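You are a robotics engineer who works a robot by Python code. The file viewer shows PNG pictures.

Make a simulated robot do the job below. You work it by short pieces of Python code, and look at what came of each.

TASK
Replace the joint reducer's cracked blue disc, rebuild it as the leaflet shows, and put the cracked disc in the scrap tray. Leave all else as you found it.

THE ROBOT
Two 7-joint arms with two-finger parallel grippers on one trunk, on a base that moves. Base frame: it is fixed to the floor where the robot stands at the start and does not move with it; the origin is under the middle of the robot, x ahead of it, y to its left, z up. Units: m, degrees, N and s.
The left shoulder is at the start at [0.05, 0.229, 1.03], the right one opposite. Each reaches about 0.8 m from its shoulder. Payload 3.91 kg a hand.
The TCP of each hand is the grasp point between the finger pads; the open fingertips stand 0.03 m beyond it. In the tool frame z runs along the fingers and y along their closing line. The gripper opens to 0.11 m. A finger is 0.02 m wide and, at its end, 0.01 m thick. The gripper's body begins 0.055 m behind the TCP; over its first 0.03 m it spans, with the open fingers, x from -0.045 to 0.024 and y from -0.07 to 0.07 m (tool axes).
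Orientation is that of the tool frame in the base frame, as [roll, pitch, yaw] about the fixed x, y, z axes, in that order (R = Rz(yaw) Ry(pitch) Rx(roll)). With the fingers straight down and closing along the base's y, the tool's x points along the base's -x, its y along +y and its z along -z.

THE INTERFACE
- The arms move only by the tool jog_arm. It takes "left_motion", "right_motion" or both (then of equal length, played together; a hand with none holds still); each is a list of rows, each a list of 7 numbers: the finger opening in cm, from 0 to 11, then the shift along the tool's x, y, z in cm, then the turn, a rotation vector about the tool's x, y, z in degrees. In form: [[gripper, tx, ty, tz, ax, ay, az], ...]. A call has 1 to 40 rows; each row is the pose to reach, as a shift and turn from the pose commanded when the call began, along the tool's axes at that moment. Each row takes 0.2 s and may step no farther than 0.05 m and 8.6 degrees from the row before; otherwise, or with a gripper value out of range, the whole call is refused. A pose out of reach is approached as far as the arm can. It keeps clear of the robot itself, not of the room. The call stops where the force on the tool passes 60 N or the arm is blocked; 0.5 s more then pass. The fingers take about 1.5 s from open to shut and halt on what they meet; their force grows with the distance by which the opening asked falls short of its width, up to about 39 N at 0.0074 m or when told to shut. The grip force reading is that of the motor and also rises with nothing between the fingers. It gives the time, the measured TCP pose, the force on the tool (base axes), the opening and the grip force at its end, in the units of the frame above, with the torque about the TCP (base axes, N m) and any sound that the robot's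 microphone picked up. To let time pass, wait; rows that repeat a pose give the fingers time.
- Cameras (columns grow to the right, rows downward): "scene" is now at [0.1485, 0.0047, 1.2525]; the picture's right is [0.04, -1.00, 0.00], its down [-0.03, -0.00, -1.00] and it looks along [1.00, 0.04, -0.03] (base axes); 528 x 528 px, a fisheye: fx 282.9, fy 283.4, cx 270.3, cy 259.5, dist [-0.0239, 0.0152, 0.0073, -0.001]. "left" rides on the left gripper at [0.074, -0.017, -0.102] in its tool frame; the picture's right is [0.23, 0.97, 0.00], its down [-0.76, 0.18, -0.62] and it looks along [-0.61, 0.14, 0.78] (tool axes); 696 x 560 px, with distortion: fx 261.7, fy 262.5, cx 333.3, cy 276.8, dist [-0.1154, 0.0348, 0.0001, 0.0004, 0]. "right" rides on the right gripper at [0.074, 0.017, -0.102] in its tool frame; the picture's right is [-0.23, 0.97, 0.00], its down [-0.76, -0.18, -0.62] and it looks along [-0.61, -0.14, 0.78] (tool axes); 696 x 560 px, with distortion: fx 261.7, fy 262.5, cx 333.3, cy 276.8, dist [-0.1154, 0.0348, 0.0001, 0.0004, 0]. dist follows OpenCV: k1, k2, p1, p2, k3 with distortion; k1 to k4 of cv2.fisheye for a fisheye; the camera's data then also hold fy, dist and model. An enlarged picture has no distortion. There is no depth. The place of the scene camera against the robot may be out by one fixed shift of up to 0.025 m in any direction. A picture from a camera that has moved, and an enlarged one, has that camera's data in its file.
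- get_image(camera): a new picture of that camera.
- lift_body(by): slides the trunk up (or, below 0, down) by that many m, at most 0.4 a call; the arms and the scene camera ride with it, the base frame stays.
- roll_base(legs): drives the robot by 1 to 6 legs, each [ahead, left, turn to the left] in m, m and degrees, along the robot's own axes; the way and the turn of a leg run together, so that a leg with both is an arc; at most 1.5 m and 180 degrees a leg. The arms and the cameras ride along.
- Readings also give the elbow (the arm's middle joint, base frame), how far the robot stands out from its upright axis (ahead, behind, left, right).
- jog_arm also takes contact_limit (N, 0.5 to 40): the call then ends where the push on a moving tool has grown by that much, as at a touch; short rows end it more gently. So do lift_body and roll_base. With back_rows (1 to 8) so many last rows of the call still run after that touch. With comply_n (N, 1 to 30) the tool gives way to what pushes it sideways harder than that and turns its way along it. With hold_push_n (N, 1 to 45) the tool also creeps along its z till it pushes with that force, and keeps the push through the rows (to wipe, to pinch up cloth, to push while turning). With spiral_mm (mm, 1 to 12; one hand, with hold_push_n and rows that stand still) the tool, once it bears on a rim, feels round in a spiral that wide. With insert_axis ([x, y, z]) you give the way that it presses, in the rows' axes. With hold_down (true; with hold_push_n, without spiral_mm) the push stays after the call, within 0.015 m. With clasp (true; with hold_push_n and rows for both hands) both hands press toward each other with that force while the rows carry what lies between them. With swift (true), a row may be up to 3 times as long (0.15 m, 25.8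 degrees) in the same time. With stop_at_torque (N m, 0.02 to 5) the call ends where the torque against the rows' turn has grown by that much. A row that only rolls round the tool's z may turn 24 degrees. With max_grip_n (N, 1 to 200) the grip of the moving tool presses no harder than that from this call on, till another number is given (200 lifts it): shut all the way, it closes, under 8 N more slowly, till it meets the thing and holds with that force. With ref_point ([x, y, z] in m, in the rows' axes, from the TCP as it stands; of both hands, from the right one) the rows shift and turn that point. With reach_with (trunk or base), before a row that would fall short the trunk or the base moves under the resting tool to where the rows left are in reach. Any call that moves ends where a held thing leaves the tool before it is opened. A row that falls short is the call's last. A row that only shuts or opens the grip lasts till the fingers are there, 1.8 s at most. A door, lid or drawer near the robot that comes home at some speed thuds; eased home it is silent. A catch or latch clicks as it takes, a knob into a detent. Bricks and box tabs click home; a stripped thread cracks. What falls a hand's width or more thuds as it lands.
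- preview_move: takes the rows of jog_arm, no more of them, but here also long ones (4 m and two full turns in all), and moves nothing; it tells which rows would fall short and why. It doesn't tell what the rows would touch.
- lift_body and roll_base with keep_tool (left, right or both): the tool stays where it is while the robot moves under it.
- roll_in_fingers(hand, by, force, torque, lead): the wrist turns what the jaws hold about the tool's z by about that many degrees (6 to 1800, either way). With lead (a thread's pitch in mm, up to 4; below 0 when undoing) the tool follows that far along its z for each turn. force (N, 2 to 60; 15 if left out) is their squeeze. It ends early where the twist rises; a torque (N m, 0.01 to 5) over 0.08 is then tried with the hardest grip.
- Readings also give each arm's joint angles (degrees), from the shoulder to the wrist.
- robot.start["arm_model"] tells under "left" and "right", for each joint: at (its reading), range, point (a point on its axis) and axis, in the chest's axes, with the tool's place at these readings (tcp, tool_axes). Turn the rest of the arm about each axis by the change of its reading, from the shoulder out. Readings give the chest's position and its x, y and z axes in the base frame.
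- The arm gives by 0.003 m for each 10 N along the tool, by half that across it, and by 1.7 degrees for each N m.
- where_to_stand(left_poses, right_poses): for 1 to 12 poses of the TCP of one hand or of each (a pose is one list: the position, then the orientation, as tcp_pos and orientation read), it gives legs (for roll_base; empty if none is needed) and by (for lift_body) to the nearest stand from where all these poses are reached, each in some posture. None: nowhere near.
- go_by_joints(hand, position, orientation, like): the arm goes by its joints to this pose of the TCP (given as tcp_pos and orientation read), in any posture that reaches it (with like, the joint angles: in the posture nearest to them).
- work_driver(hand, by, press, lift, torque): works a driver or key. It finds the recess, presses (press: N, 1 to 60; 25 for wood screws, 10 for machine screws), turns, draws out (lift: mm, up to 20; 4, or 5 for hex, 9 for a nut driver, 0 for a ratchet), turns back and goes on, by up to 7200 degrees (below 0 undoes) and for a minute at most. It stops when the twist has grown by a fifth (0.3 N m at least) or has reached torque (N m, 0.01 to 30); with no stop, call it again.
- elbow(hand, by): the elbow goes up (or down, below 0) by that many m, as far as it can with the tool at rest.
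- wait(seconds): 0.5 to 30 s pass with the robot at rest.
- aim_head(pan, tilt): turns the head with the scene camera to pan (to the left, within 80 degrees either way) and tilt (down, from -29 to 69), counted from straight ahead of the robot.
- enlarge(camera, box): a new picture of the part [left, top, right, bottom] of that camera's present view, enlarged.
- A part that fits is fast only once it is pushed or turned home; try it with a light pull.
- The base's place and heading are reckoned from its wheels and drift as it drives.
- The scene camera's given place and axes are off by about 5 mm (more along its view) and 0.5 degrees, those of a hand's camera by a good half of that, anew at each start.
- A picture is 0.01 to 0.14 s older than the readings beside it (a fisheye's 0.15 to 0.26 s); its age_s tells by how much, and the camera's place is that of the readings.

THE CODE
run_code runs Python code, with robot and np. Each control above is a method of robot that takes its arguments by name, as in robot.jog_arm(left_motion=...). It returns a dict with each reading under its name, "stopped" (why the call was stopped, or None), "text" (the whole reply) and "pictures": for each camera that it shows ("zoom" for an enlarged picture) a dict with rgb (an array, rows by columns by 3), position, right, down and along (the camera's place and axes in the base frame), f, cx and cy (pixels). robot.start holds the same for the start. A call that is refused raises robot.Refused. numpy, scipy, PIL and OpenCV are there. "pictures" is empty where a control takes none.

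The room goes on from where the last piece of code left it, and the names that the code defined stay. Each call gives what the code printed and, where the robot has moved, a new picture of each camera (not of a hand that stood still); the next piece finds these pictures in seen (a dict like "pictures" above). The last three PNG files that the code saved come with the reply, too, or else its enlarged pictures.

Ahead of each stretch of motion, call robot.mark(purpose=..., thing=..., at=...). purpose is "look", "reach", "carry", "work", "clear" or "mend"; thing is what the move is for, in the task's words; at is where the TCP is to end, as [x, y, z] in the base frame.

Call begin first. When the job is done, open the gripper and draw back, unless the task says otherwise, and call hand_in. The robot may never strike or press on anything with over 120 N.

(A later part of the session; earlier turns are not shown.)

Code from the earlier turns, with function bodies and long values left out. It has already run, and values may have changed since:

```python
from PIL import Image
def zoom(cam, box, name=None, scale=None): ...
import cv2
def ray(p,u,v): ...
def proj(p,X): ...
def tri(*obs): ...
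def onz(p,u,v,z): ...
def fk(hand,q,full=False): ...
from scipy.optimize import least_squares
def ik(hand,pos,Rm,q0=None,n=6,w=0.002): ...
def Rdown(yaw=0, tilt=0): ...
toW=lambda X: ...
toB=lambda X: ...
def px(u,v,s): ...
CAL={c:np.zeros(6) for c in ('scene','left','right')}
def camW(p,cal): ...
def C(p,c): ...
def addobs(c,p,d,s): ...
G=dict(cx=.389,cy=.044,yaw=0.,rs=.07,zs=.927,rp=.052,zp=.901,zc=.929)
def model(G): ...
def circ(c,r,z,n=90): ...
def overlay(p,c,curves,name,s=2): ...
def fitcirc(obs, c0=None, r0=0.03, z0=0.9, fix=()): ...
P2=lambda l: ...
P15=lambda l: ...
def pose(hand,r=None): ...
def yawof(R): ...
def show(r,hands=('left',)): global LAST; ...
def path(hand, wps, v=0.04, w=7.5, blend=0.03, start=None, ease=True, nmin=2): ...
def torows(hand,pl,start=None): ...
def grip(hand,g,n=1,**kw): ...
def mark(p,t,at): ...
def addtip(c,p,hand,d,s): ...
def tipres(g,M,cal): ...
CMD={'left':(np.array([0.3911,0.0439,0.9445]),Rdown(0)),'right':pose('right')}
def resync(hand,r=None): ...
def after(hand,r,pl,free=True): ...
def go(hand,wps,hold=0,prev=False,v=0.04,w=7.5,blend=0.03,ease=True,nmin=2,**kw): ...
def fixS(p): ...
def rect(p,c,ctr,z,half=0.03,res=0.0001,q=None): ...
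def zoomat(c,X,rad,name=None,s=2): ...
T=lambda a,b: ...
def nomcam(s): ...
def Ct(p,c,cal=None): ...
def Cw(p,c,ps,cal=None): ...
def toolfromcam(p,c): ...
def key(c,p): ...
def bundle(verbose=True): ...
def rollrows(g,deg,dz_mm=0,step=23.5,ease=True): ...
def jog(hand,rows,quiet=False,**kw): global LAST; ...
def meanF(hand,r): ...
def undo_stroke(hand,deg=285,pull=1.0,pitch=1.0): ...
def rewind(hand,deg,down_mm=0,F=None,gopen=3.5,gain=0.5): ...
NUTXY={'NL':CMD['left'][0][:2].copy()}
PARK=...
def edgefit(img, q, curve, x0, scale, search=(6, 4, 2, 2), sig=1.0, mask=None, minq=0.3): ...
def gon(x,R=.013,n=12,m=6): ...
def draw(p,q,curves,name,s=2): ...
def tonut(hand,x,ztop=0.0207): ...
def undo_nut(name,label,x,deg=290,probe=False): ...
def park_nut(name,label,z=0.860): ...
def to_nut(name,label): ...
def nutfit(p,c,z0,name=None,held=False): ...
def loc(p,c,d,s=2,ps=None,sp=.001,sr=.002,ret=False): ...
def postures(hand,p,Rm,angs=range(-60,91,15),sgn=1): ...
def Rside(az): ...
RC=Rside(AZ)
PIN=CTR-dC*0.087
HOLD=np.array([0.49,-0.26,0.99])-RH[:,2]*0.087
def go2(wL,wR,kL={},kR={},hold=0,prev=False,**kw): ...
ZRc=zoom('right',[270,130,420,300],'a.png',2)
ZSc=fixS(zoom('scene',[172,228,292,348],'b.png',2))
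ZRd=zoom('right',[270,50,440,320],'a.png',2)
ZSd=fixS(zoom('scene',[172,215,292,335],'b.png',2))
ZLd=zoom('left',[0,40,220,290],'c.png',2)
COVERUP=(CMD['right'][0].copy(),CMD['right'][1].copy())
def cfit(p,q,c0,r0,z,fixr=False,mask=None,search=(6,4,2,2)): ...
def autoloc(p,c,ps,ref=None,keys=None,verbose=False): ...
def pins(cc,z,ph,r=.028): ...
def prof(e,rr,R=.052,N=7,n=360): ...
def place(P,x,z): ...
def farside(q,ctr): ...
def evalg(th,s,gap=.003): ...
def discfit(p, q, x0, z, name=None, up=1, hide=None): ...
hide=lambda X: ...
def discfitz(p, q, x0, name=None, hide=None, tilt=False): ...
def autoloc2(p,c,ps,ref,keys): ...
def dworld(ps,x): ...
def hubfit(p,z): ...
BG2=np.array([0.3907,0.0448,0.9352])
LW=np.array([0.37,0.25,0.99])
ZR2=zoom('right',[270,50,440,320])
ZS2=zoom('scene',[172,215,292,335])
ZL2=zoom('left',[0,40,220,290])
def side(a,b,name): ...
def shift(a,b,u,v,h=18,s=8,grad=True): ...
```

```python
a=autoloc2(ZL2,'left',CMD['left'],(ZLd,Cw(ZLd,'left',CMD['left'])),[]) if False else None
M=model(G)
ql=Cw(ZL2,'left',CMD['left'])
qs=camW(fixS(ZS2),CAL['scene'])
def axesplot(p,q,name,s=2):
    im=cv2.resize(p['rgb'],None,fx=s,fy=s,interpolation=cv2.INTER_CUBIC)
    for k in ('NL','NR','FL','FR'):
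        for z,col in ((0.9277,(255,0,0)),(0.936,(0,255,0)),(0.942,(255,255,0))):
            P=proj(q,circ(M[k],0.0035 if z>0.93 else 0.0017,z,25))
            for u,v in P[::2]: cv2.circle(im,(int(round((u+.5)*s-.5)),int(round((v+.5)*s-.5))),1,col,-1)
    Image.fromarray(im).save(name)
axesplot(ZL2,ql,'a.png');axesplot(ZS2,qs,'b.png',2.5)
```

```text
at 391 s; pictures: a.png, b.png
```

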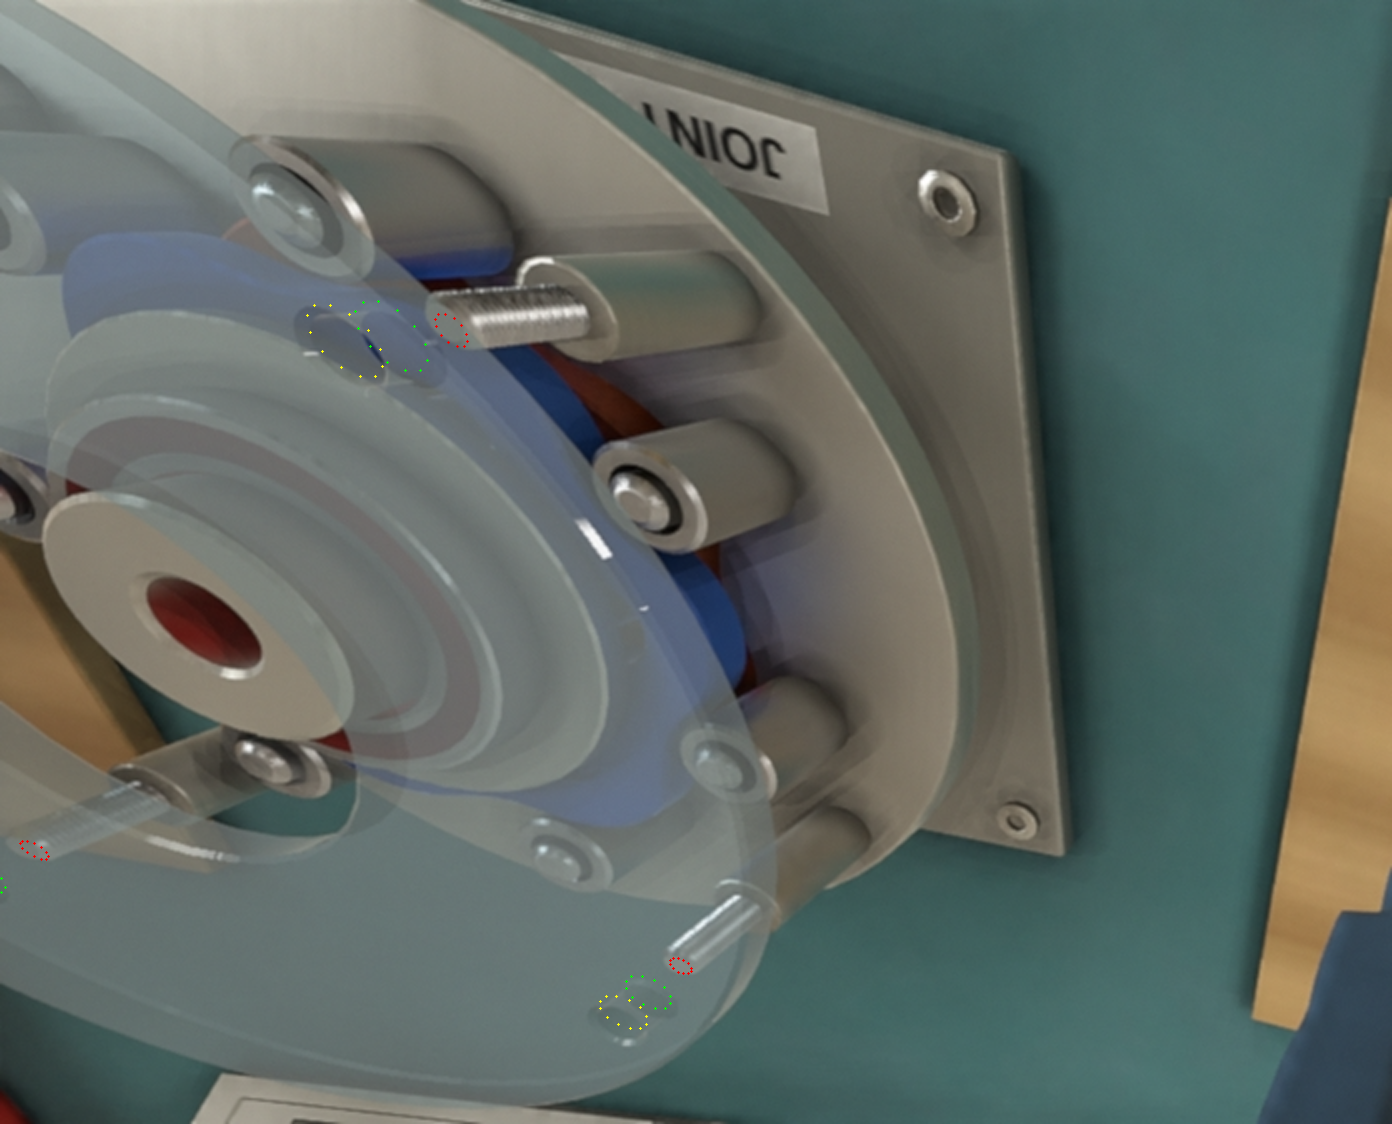

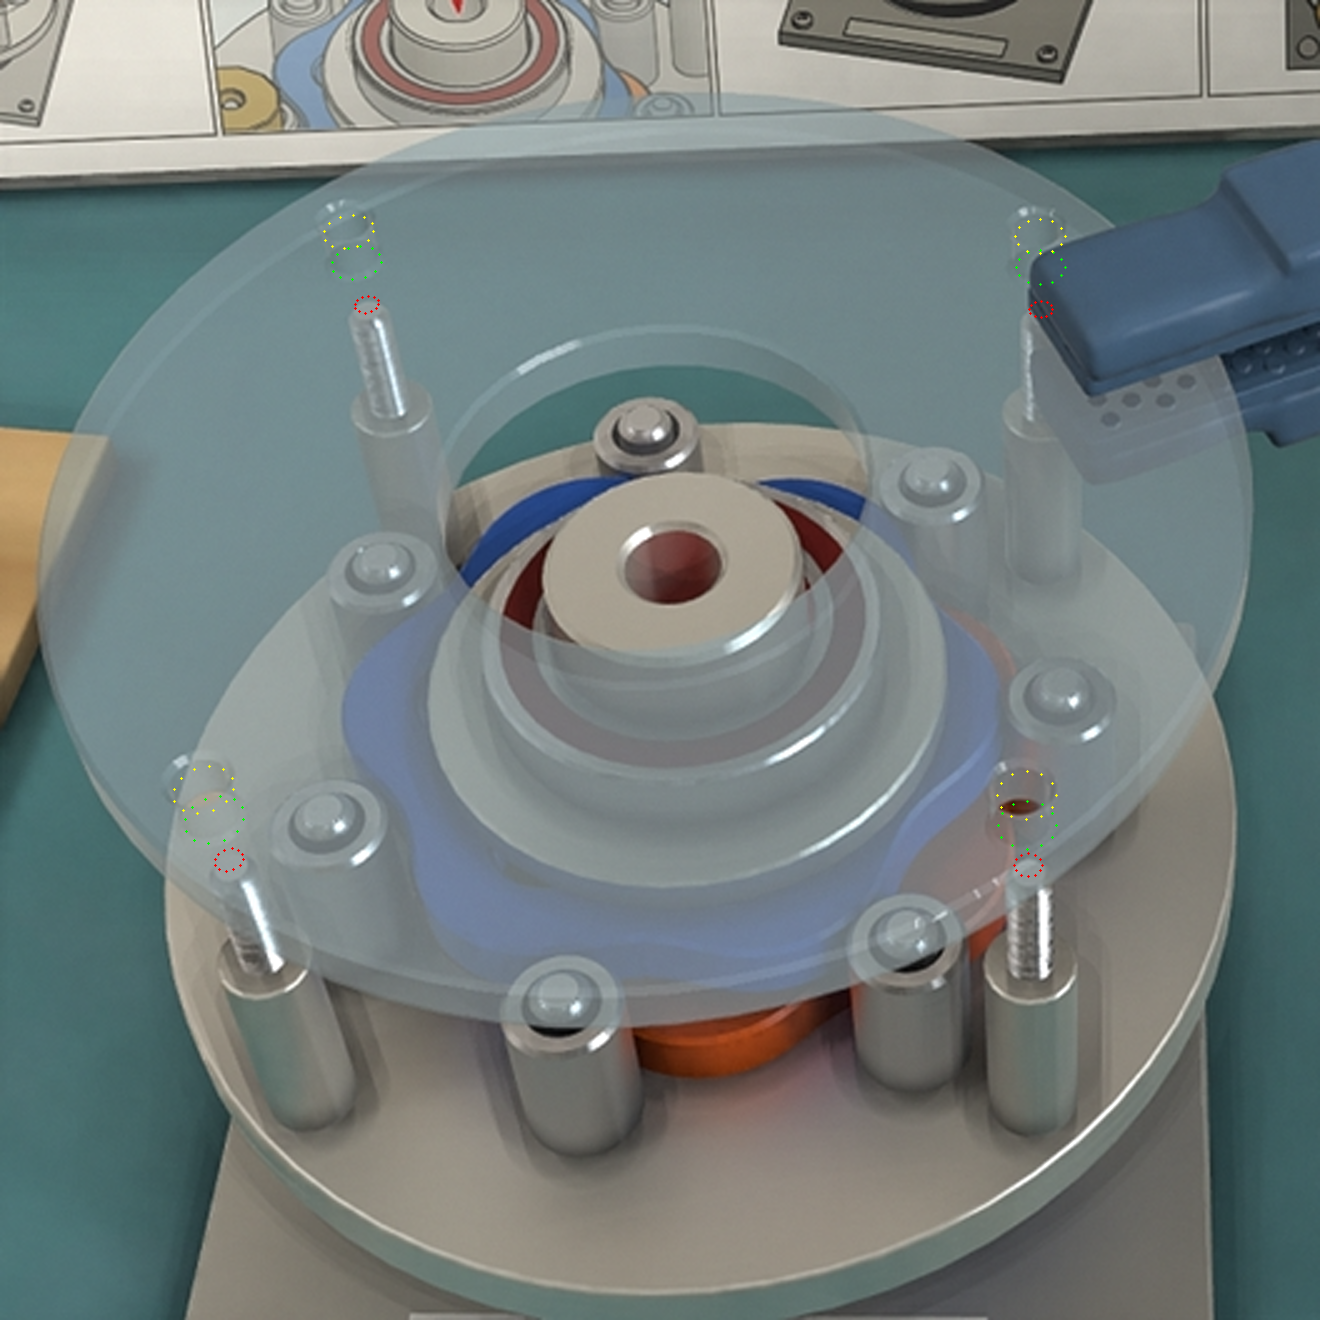

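```python
def crops(p,q,pts,name,h=30,s=6):
    ims=[];orig=[]
    for X in pts:
        u,v=proj(q,X)[0];u=int(round(u));v=int(round(v));u=min(max(u,h),p['rgb'].shape[1]-h);v=min(max(v,h),p['rgb'].shape[0]-h)
        c=p['rgb'][v-h:v+h,u-h:u+h].astype(np.float32)
        g=c.mean(2);lo,hi=np.percentile(g,1),np.percentile(g,97)
        c=np.clip((c-lo)/(hi-lo)*220+15,0,255).astype(np.uint8)
        ims.append(cv2.resize(c,None,fx=s,fy=s,interpolation=cv2.INTER_CUBIC));orig.append((u-h,v-h))
    Image.fromarray(np.hstack(ims)).save(name);print(orig);return orig
Hs=[np.r_[M[k][:2],0.935] for k in ('NL','NR','FL','FR')]
o1=crops(ZS2,qs,Hs,'a.png',h=28,s=6)
o2=crops(ZL2,ql,[Hs[0],Hs[2]],'b.png',h=60,s=5)
```

```text
[(58, 301), (383, 304), (115, 79), (388, 81)]
[(139, 107), (266, 434)]
at 391 s; pictures: a.png, b.png
```

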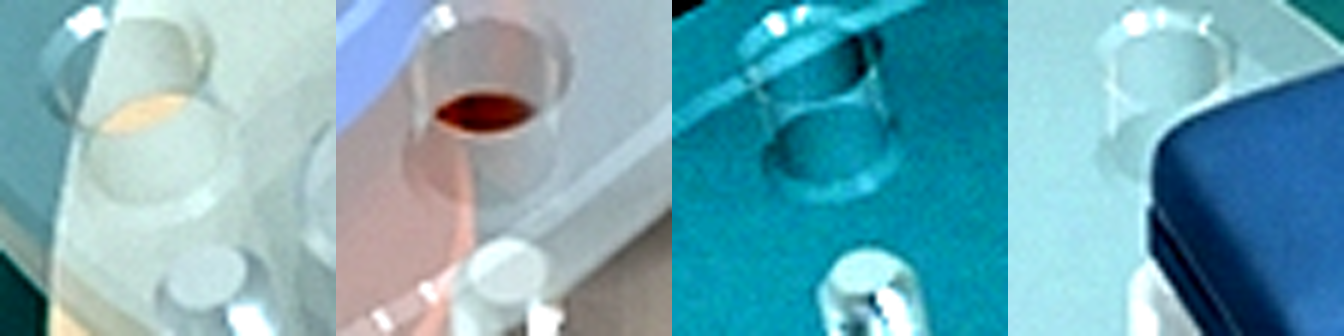

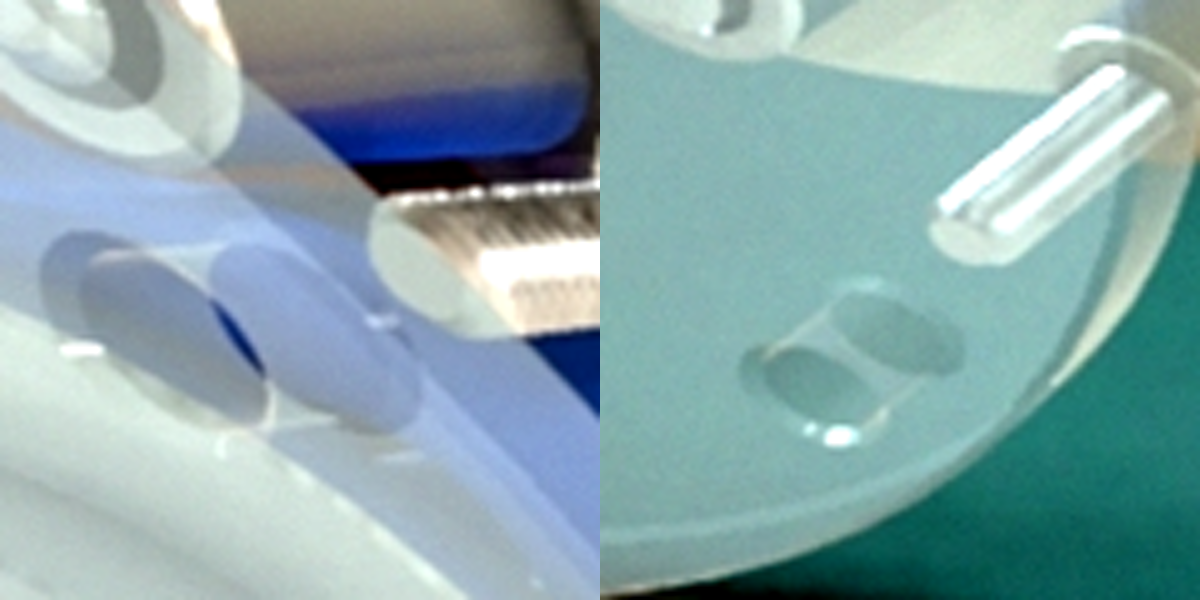

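```python
obs={'NL':(((147-209)/6,(112-276)/6),((240-418)/5,(338-262)/5)),'FL':(((151-195)/6,(104-272)/6),((250-365)/5,(362-241)/5))}
for k,(a,b) in obs.items():
    f=lambda d:np.r_[(proj(qs,M[k]+d)-proj(qs,M[k]))[0]-a,(proj(ql,M[k]+d)-proj(ql,M[k]))[0]-b]
    s=least_squares(f,[0,0,.01],x_scale=.001);print(k,(s.x*1000).round(2),s.fun.round(2))
k='NR';a=((147-172)/6,(112-270)/6)
for z in (.011,.0115,.012):
    s=least_squares(lambda d:(proj(qs,M[k]+np.r_[d,z])-proj(qs,M[k]))[0]-a,[0,0],x_scale=.001);print(k,z,(s.x*1000).round(2))
```

```text
NL [ 1.84  0.86 11.85] [ 0.22 -0.77  0.29 -0.57]
FL [ 1.19  0.49 12.86] [ 0.03 -0.49  0.11 -0.46]
NR 0.011 [1.83 1.15]
NR 0.0115 [1.46 1.13]
NR 0.012 [1.09 1.12]
at 391 s; pictures: none, as the robot has not moved
```

```python
PIN2=PIN+np.array([-0.0010,-0.0006,0]);RC2=Rside(115.25)
r=go('right',[(PIN2+[0,0,.0205],RC2,0)],v=0.003,hold=2,contact_limit=3)
ZR3=zoom('right',[270,50,440,320],'c.png');ZS3=zoom('scene',[172,215,292,335]);ZL3=zoom('left',[0,40,220,290])
Hs=[np.r_[M[k][:2],0.930] for k in ('NL','NR','FL','FR')]
o1=crops(ZS3,qs,Hs,'a.png',h=28,s=6)
o2=crops(ZL3,ql,[Hs[0],Hs[2]],'b.png',h=60,s=5)
```

```text
t 392.4 stopped None
  right p [ 0.4242 -0.0357  0.9333] zax [-0.4231  0.9061 -0.0035] yaw -154.97 F [-0.6 -0.6 -1.9] T [-0.14 -0.04 -0.02] open 0.0076 gf 38.4 q [88.0, 35.0, -116.8, 83.2, 12.9, 69.6, -30.1]
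   {'left_mean force': [0.44, 0.34, -0.46], 'right_mean force': [-0.15, 0.37, -1.49], "right joints allow a turn about the tool's z of": [220.0, -190.0]}
   meas-cmd [-0.61 -0.63  1.5  -0.14 -0.18 -0.22]
[(62, 311), (383, 313), (117, 89), (388, 91)]
[(157, 106), (276, 426)]
at 392 s; pictures: scene, right, c.png, a.png, b.png
```

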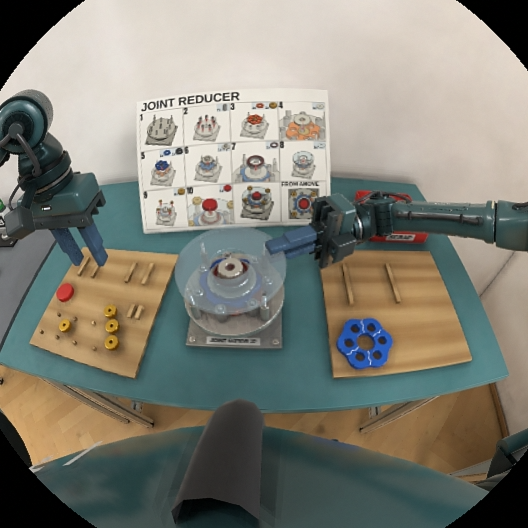

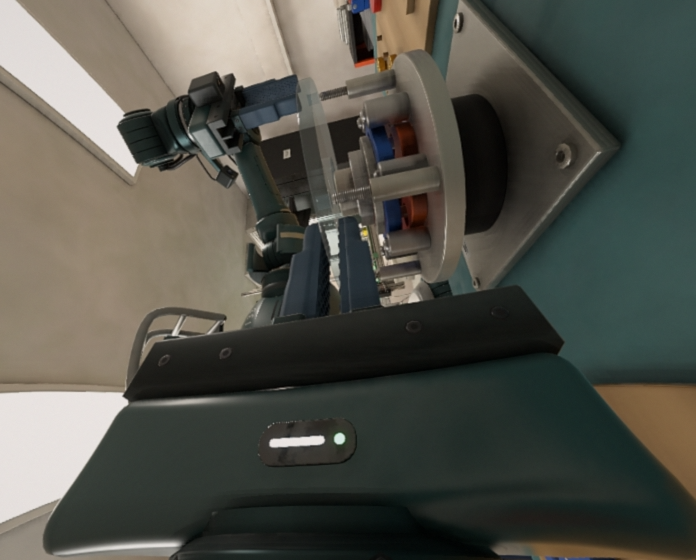

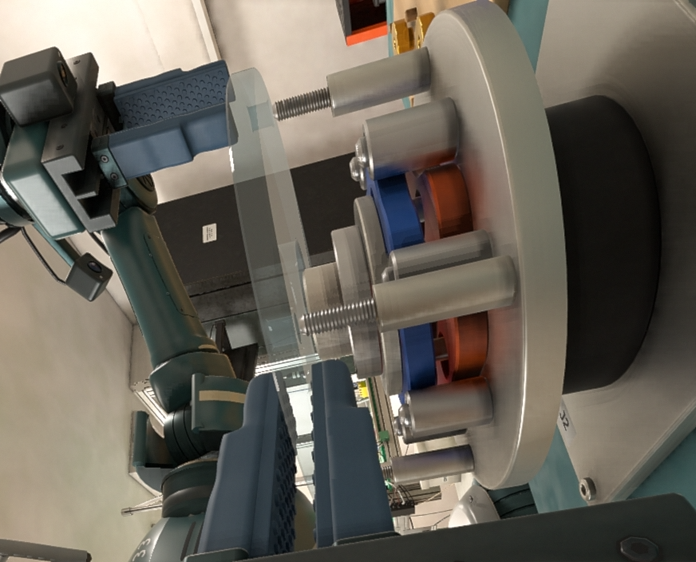

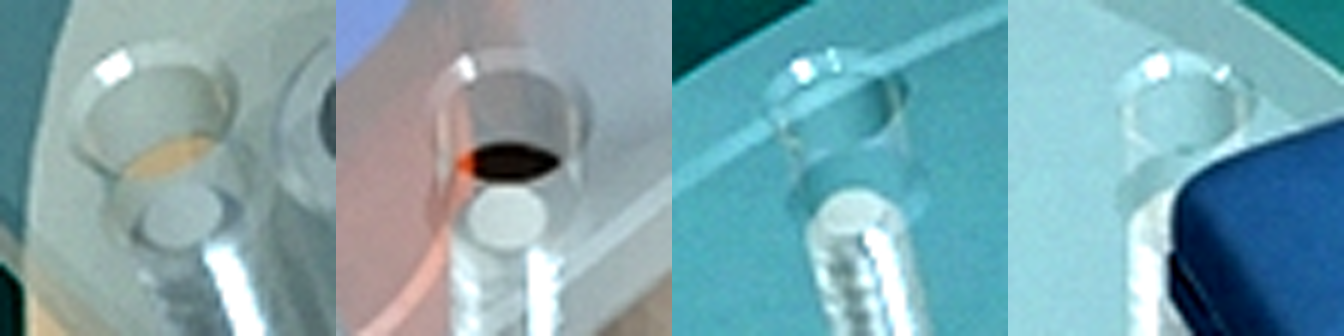

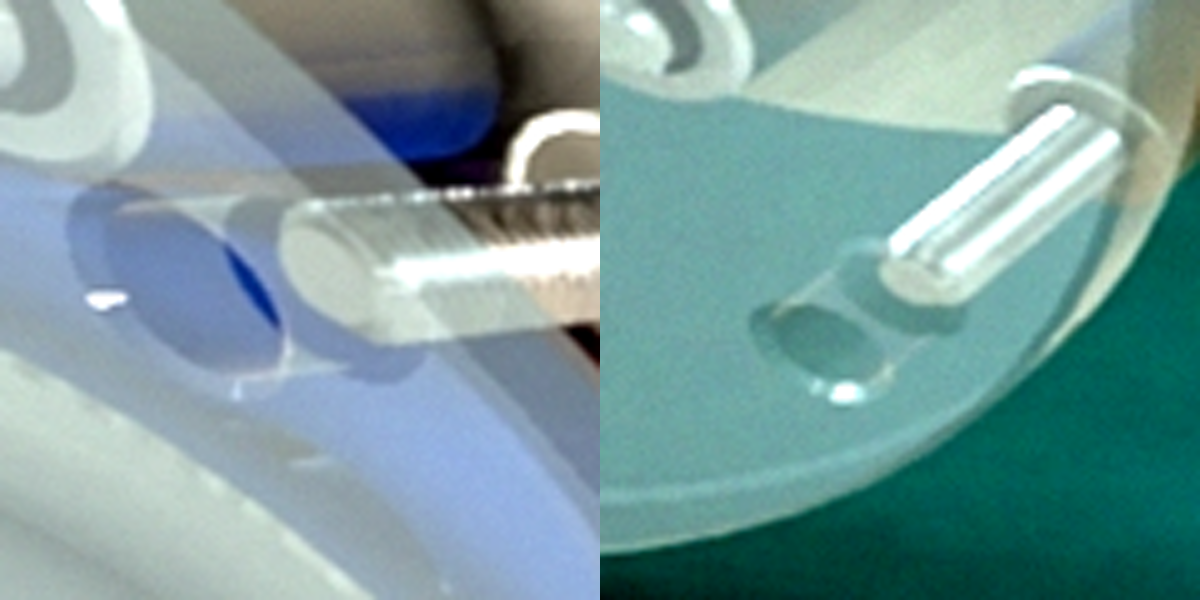

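```python
obs={'NL':(((168-185)/6,(158-215)/6),((252-328)/5,(287-267)/5)),'FL':(((175-184)/6,(148-212)/6),((262-315)/5,(318-281)/5))}
for k,(a,b) in obs.items():
    f=lambda d:np.r_[(proj(qs,M[k]+d)-proj(qs,M[k]))[0]-a,(proj(ql,M[k]+d)-proj(ql,M[k]))[0]-b]
    s=least_squares(f,[0,0,.01],x_scale=.001);print(k,(s.x*1000).round(2),s.fun.round(2))
PIN3=PIN2+np.array([-0.0002,0.0001,0])
r=go('right',[(PIN3+[0,0,.018],RC2,0),(PIN3+[0,0,.0005],RC2,0)],v=0.002,blend=0.001,hold=3,contact_limit=4)
print(meanF('right',r))
ZR4=zoom('right',[270,130,420,300]);ZS4=zoom('scene',[172,228,292,348]);ZL4=zoom('left',[0,40,220,290],'c.png')
side(ZRc,ZR4,'a.png');side(ZSc,ZS4,'b.png')
```

```text
NL [ 0.45 -0.04  4.5 ] [ 0.11 -0.35  0.14 -0.27]
FL [ 0.06 -0.33  5.03] [-0.04  0.43 -0.1   0.41]
t 395.8 stopped None
  right p [ 0.426  -0.0361  0.9118] zax [-0.4231  0.9061 -0.0035] yaw -154.97 F [ 0.6  0.3 -2.2] T [-0.13 -0.06  0.  ] open 0.0076 gf 39.2 q [85.2, 34.0, -116.7, 80.9, 12.1, 70.4, -31.7]
   {'left_mean force': [-0.15, -0.02, -0.28], 'right_mean force': [0.13, 0.2, -1.63], "right joints allow a turn about the tool's z of": [220.0, -180.0]}
   meas-cmd [ 1.36 -1.06  0.   -0.14 -0.18 -0.22]
[ 0.1742  0.163  -1.63  ]
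at 396 s; pictures: scene, right, c.png, a.png, b.png
```

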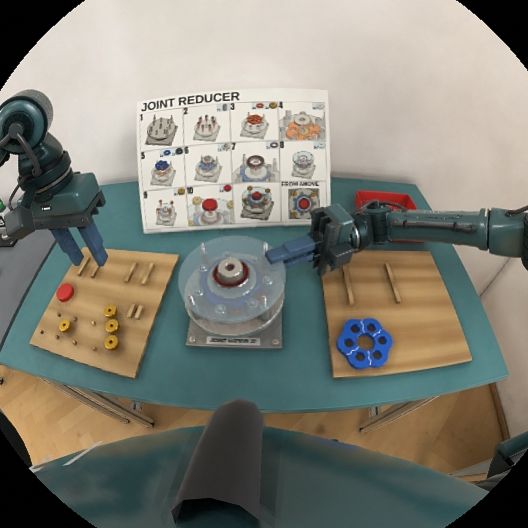

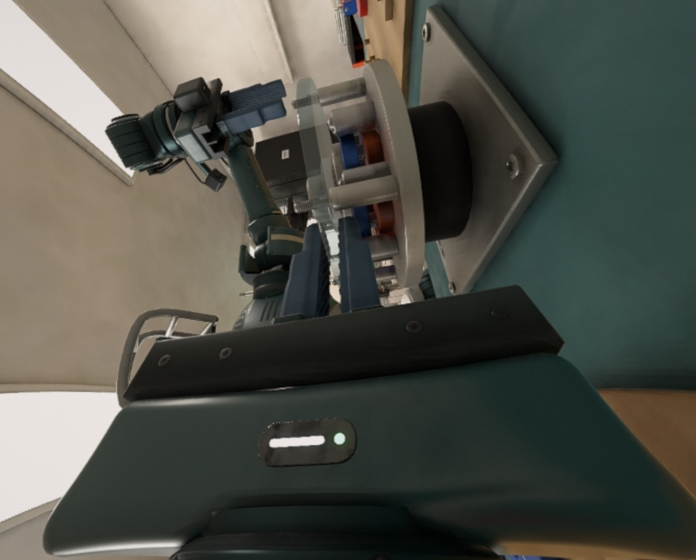

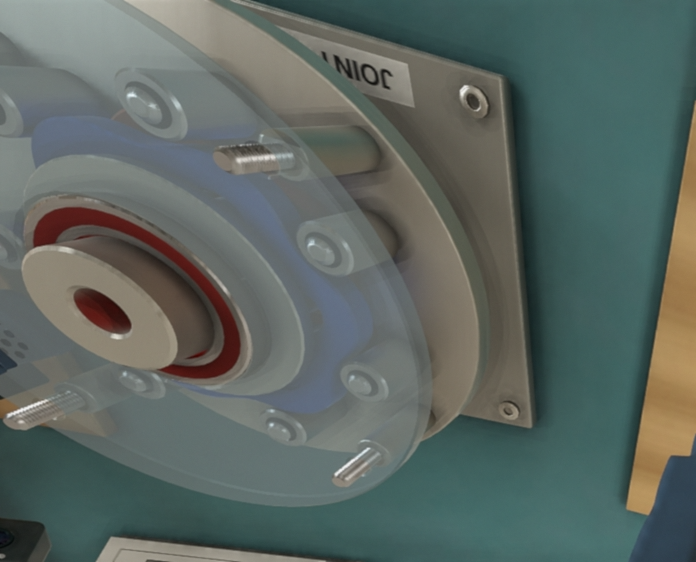

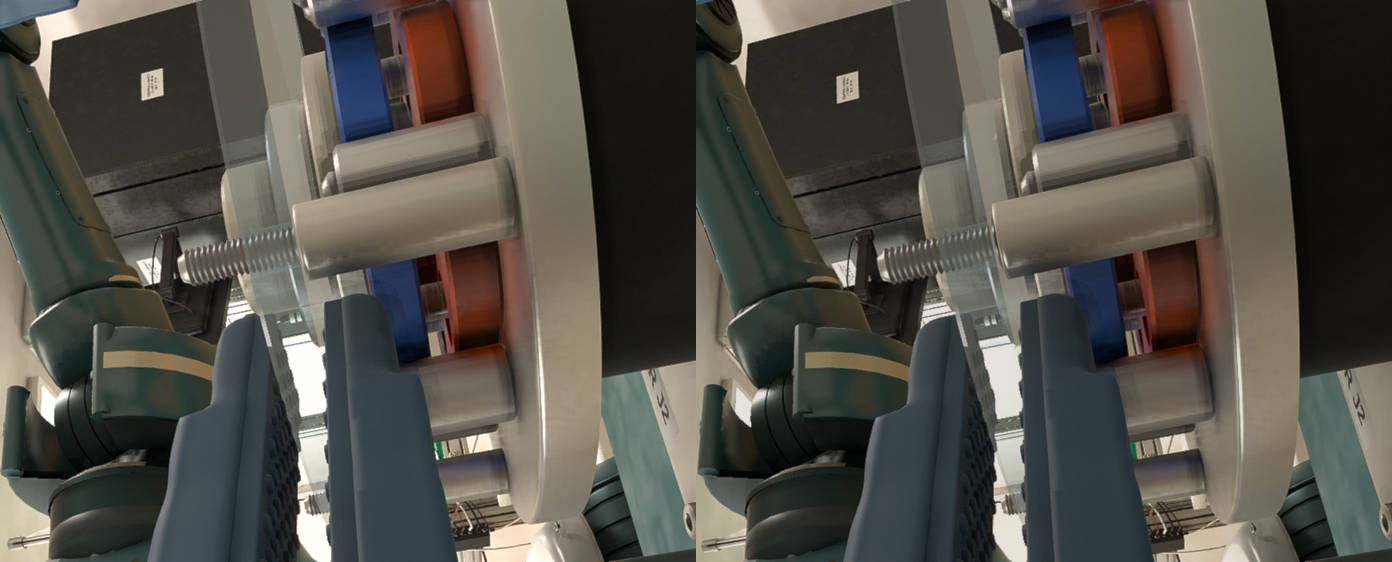

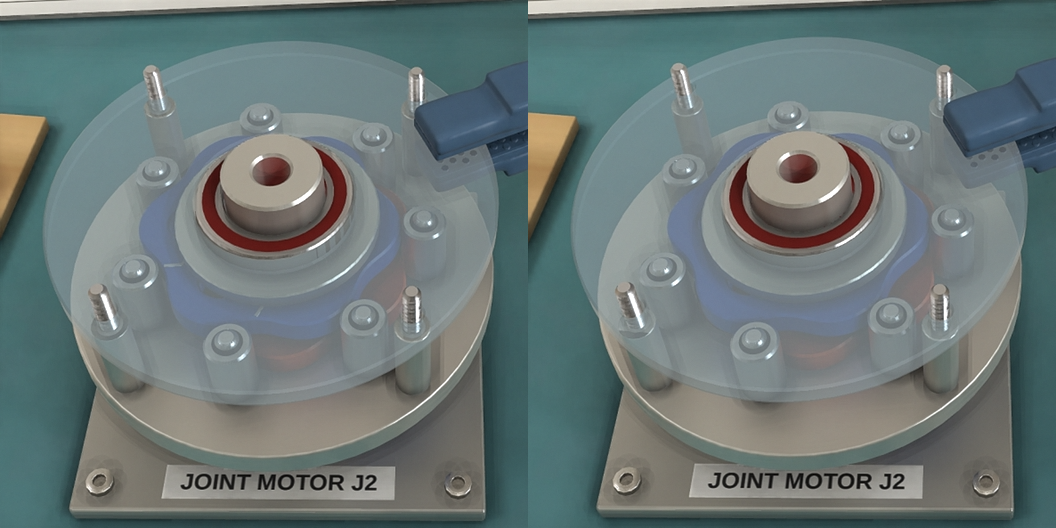

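```python
r=go('right',[(PIN3+[0,0,-.0006],RC2,0)],v=0.001,hold=2,contact_limit=4)
print(meanF('right',r))
RWAIT=np.array([0.485,-0.215,0.955])
mark('clear','clear cover',RWAIT)
r=jog('right',[[2.0,0,0,0,0,0,0]],quiet=True)
dC=RC2[:,2]
go('right',[(PIN3-dC*0.05+[0,0,.002],RC2,2.0),(RWAIT,Rside(103),2.0)],v=0.025,blend=0.01,prev=True)
r=go('right',[(PIN3-dC*0.05+[0,0,.002],RC2,2.0),(RWAIT,Rside(103),2.0)],v=0.025,blend=0.01)
ZS5=zoom('scene',[172,228,292,348]);side(ZSc,ZS5,'b.png');ZL5=zoom('left',[0,40,220,290],'c.png')
zoomat('right',np.array([0.389,0.044,0.915]),0.095,'a.png');
```

```text
t 397.0 stopped None
  right p [ 0.4256 -0.036   0.9115] zax [-0.4231  0.9061 -0.0017] yaw -154.97 F [ 0.4 -0.6 -1.4] T [-0.07  0.07  0.  ] open 0.0076 gf 39.5 q [85.2, 34.0, -116.7, 80.9, 12.2, 70.3, -31.6]
   {'left_mean force': [0.16, -0.42, -0.03], 'right_mean force': [-0.2, 0.12, -0.6], "right joints allow a turn about the tool's z of": [220.0, -180.0]}
   meas-cmd [ 0.97 -0.97  0.8  -0.13  0.05 -0.22]
[-0.1654  0.1644 -0.6   ]
10 every row is in reach
t 400.1 stopped None
  right p [ 0.4854 -0.2169  0.9558] zax [-0.222   0.975  -0.0035] yaw -167.17 F [-0.1 -0.6  0.2] T [-0.   -0.02  0.01] open 0.0202 gf 0.1 q [91.9, 50.0, -120.6, 68.9, 13.7, 87.4, -26.6]
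   {"right joints allow a turn about the tool's z of": [210.0, -160.0]}
   meas-cmd [ 0.36 -1.87  0.8  -0.15 -0.24 -0.17]
at 400 s; pictures: scene, right, b.png, c.png, a.png
```

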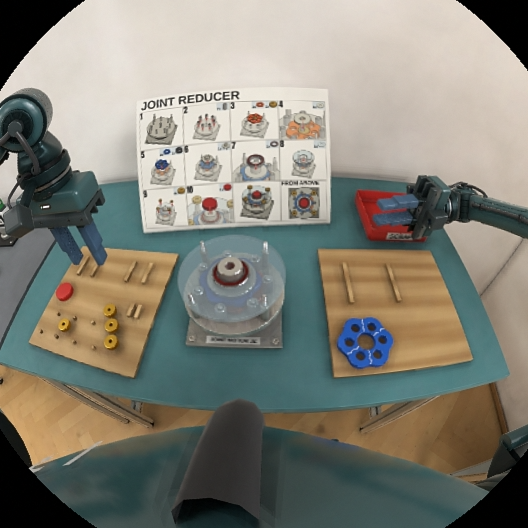

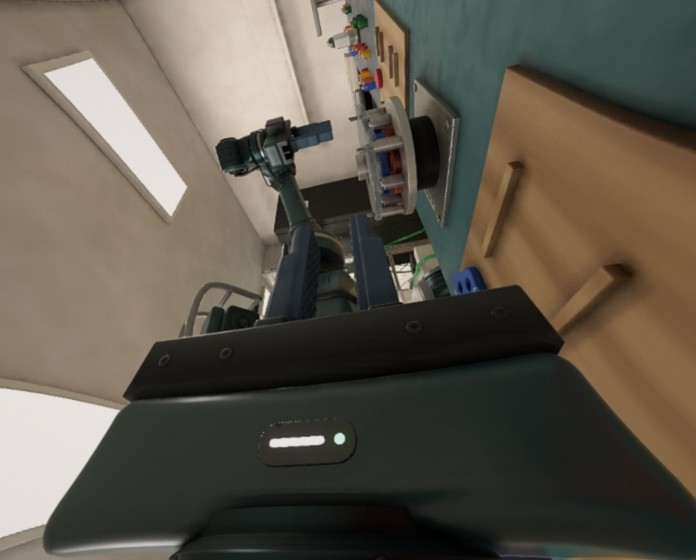

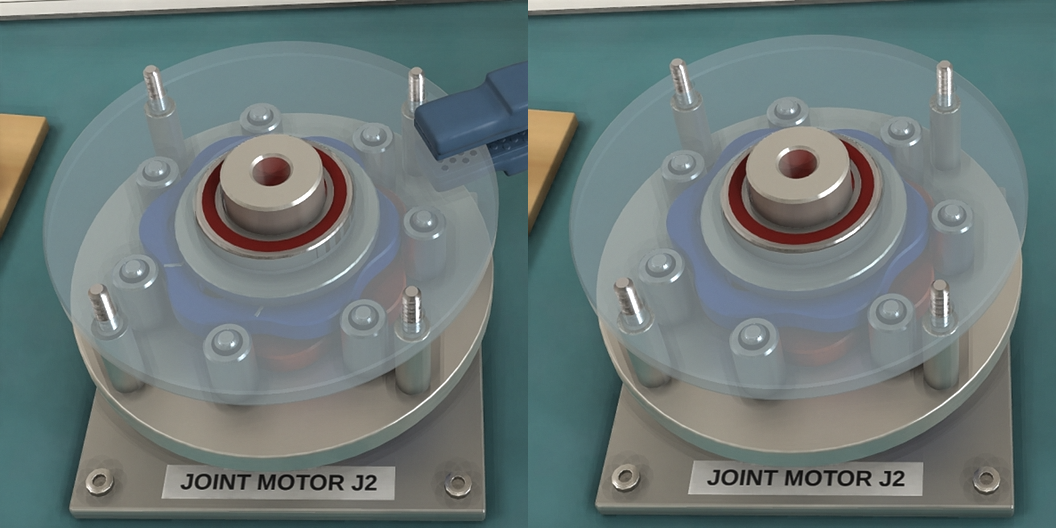

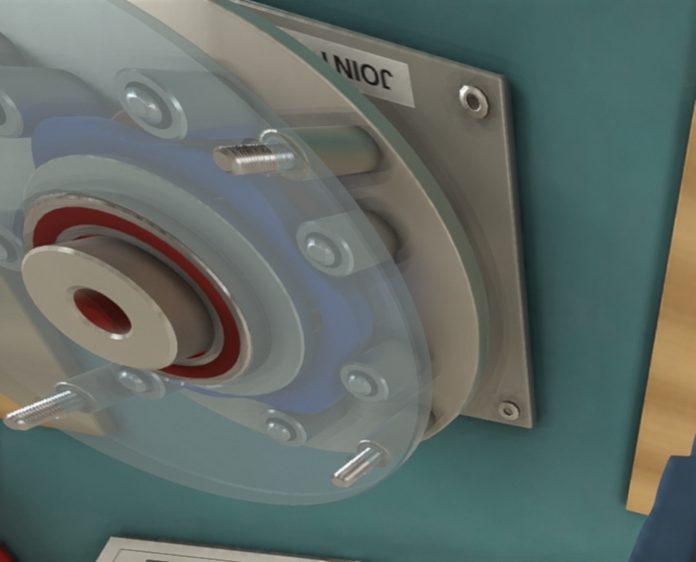

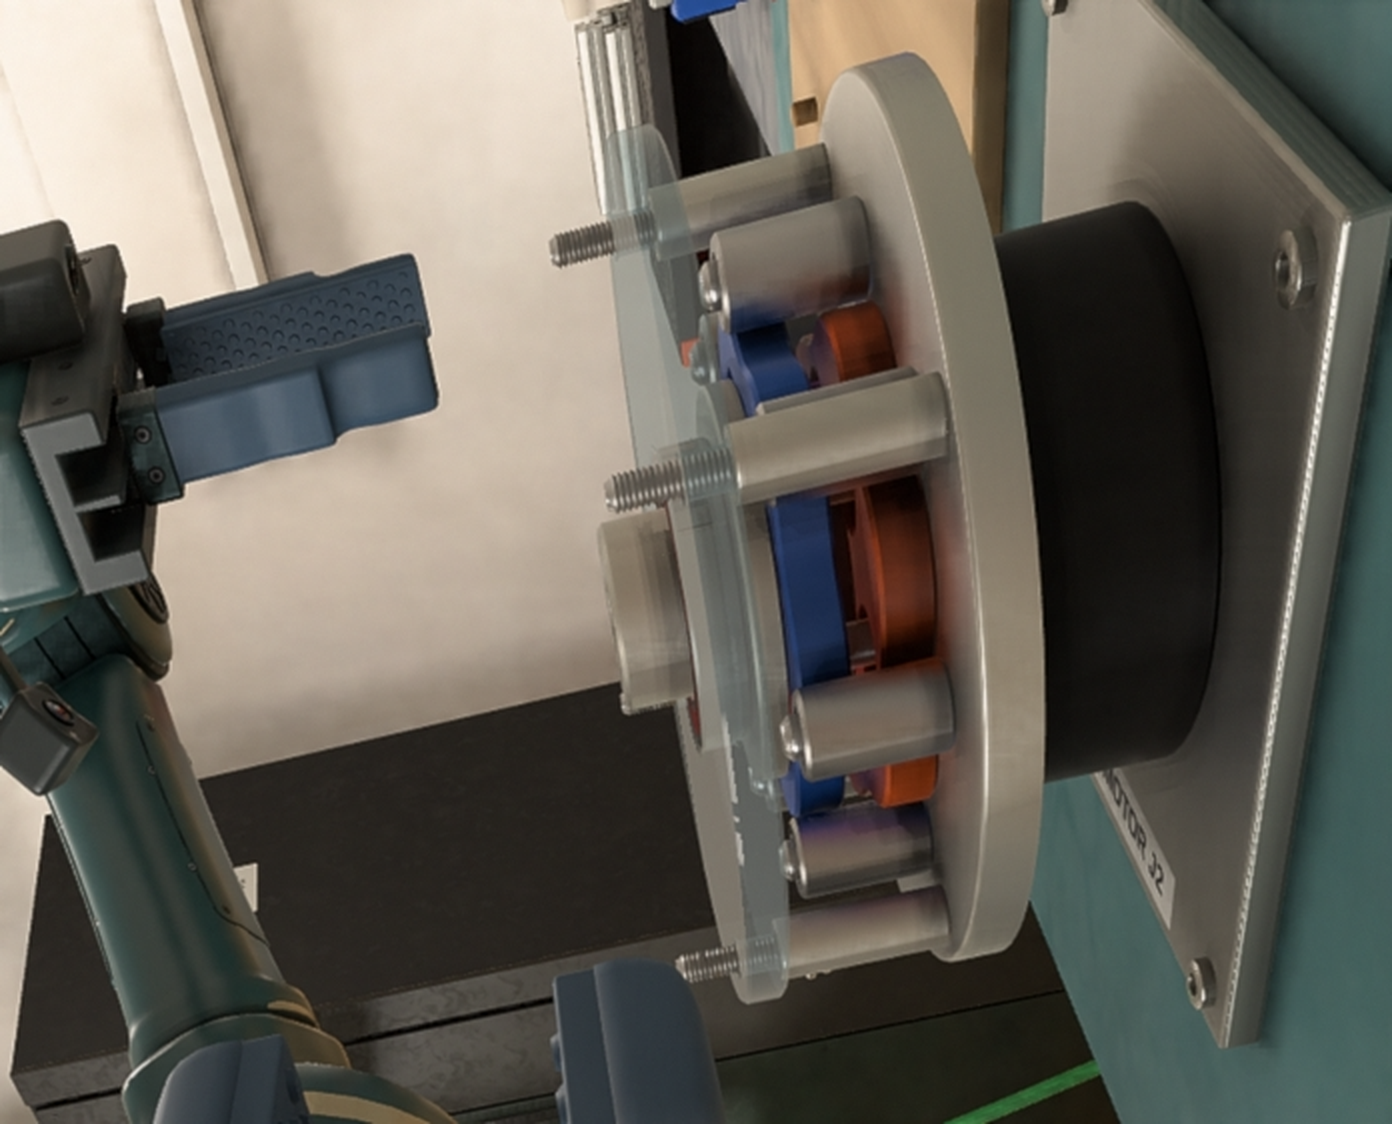

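```python
print(PARK,NUTXY)
p=zoom('left',[300,50,500,200],'a.png')
```

```text
{'NL': array([0.362, 0.272]), 'NR': array([0.332, 0.257]), 'FR': array([0.302, 0.248]), 'FL': array([0.3215, 0.365 ])} {'NL': array([0.341 , 0.0943]), 'NR': array([ 0.3403, -0.0033]), 'FR': array([ 0.4377, -0.0035]), 'FL': array([0.4386, 0.0935])}
at 400 s; pictures: a.png
```

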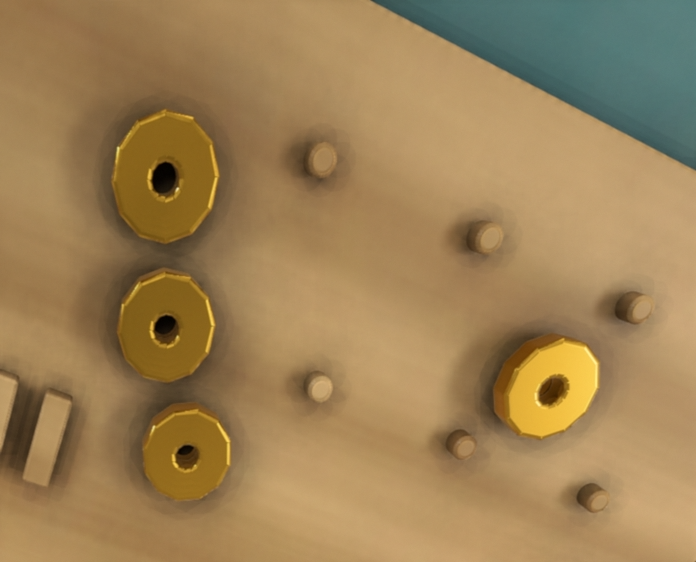

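```python
q=Cw(p,'left',CMD['left']);NP={};cur=[]
for k,c in PARK.items():
    best=None
    for ph in np.radians(np.arange(0,30,5)):
        r_=edgefit(p['rgb'],q,lambda x:gon([x[0],x[1],0.8405,x[2]]),[*c,ph],[.001,.001,.05],search=(10,6,3,2,2))
        sc=r_[1]/r_[2]**2
        if best is None or sc<best[0]: best=(sc,r_)
    x=best[1][0];NP[k]=x;cur.append(gon([x[0],x[1],0.8405,x[2]]))
    print(k,x[:2].round(4),(np.degrees(x[2])%30).round(1),best[1][1:],((x[:2]-c)*1000).round(1))
draw(p,q,cur,'a.png')
for k in PARK:
    for yw in (180,210,240,270):
        pass
go('left',[(np.r_[PARK['NL'],0.89],Rdown(90),3.6),(np.r_[PARK['NL'],0.89],Rdown(180),3.6)],prev=True)
```

```text
NL [0.3617 0.2705] 9.7 (0.28, 71) [-0.3 -1.5]
NR [0.3317 0.2559] 21.0 (0.21, 72) [-0.3 -1.1]
FR [0.301  0.2472] 18.4 (0.21, 70) [-1.  -0.8]
FL [0.3219 0.3638] 28.2 (0.58, 45) [ 0.4 -1.2]
27 left hand would fall short: row 27 (row 27: joint 7 at its end (1 is at the shoulder); short by 0.002 m and 130.0 degrees; another posture of the arm reaches the last pose; with reach_with the robot looks for a place from which the rows are in reach)
at 400 s; pictures: scene, a.png
```

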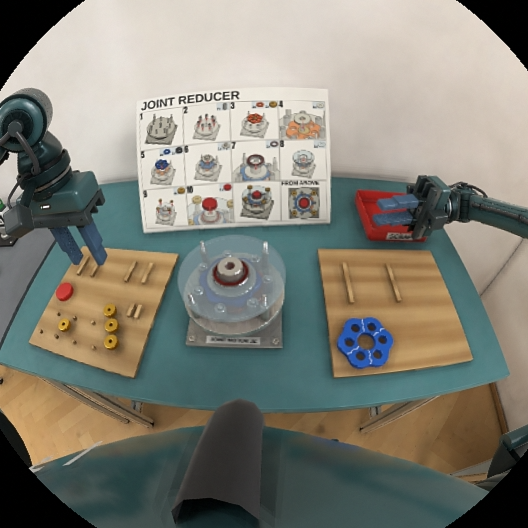

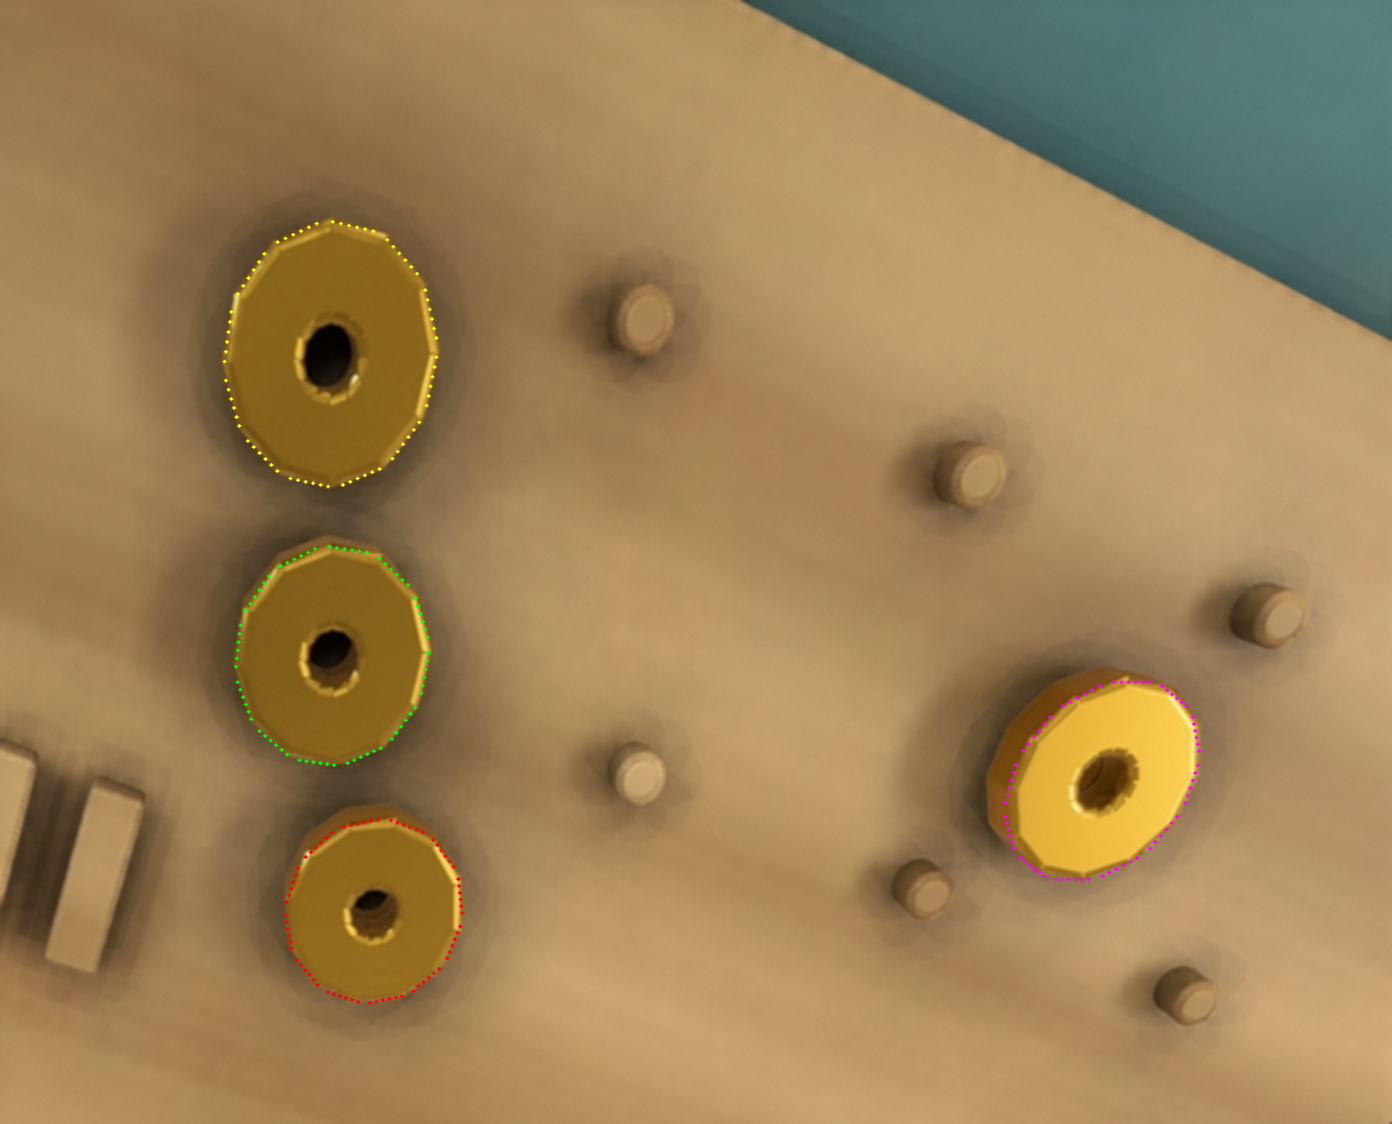

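```python
_torows=torows
def torows(hand,pl,start=None):
    rows=_torows(hand,pl,start);prev=np.zeros(3)
    for w in rows:
        v=np.array(w[4:7]);n=np.linalg.norm(v)
        if n>1e-6:
            alt=v/n*(n-360)
            if np.linalg.norm(alt-prev)<np.linalg.norm(v-prev): v=alt
        w[4:7]=[float(a) for a in v];prev=v
    return rows
go('left',[(np.r_[PARK['NL'],0.95],Rdown(90),3.6),(np.r_[PARK['NL'],0.89],Rdown(180),3.6)],prev=True)
go('left',[(np.r_[PARK['NL'],0.99],Rdown(90),3.6),(np.r_[NUTXY['NL'],0.99],Rdown(180),3.6),(np.r_[NUTXY['NL'],0.966],Rdown(262),3.6)],prev=True,w=8.4)
```

```text
27 every row is in reach
34 every row is in reach
at 400 s; pictures: scene
```

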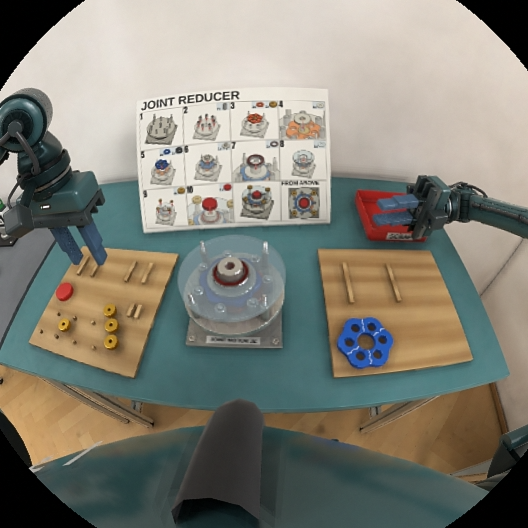

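```python
def nutlook(z0,name='a.png',held=False):
    p=zoom('left',[270,130,400,290] if z0<0.035 else [260,110,400,270])
    x,e,n=nutfit(p,'left',z0,name,held)
    print('nut in tool mm',(x[:3]*1000).round(2),'phase',(np.degrees(x[3])%30).round(1),e,n);return x,p
c=np.array([0.3618,0.2712])
mark('reach','thumb nut',np.r_[c,0.861])
r=go('left',[(np.r_[c+[0.004,-0.008],0.945],Rdown(88),3.6),(np.r_[c,0.884],Rdown(175),3.6)],v=0.035,w=8.3,hold=1)
x,p=nutlook(0.0435)
```

```text
t 405.2 stopped None
  left p [0.3621 0.2703 0.8827] zax [ -0.13  -0.29 -57.29] yaw 174.93 F [-0.6  0.2 -0.3] T [ 0.01 -0.   -0.01] open 0.0355 gf 0.1 q [109.2, 66.7, -115.1, 125.2, -87.9, 79.6, 51.5]
   {"left joints allow a turn about the tool's z of": [220.0, -120.0]}
   meas-cmd [ 0.25 -0.91 -1.3  -0.29  0.13 -0.07]
nut in tool mm [-10.39  10.71  43.06] phase 27.5 0.5 48
at 405 s; pictures: scene, left, a.png
```

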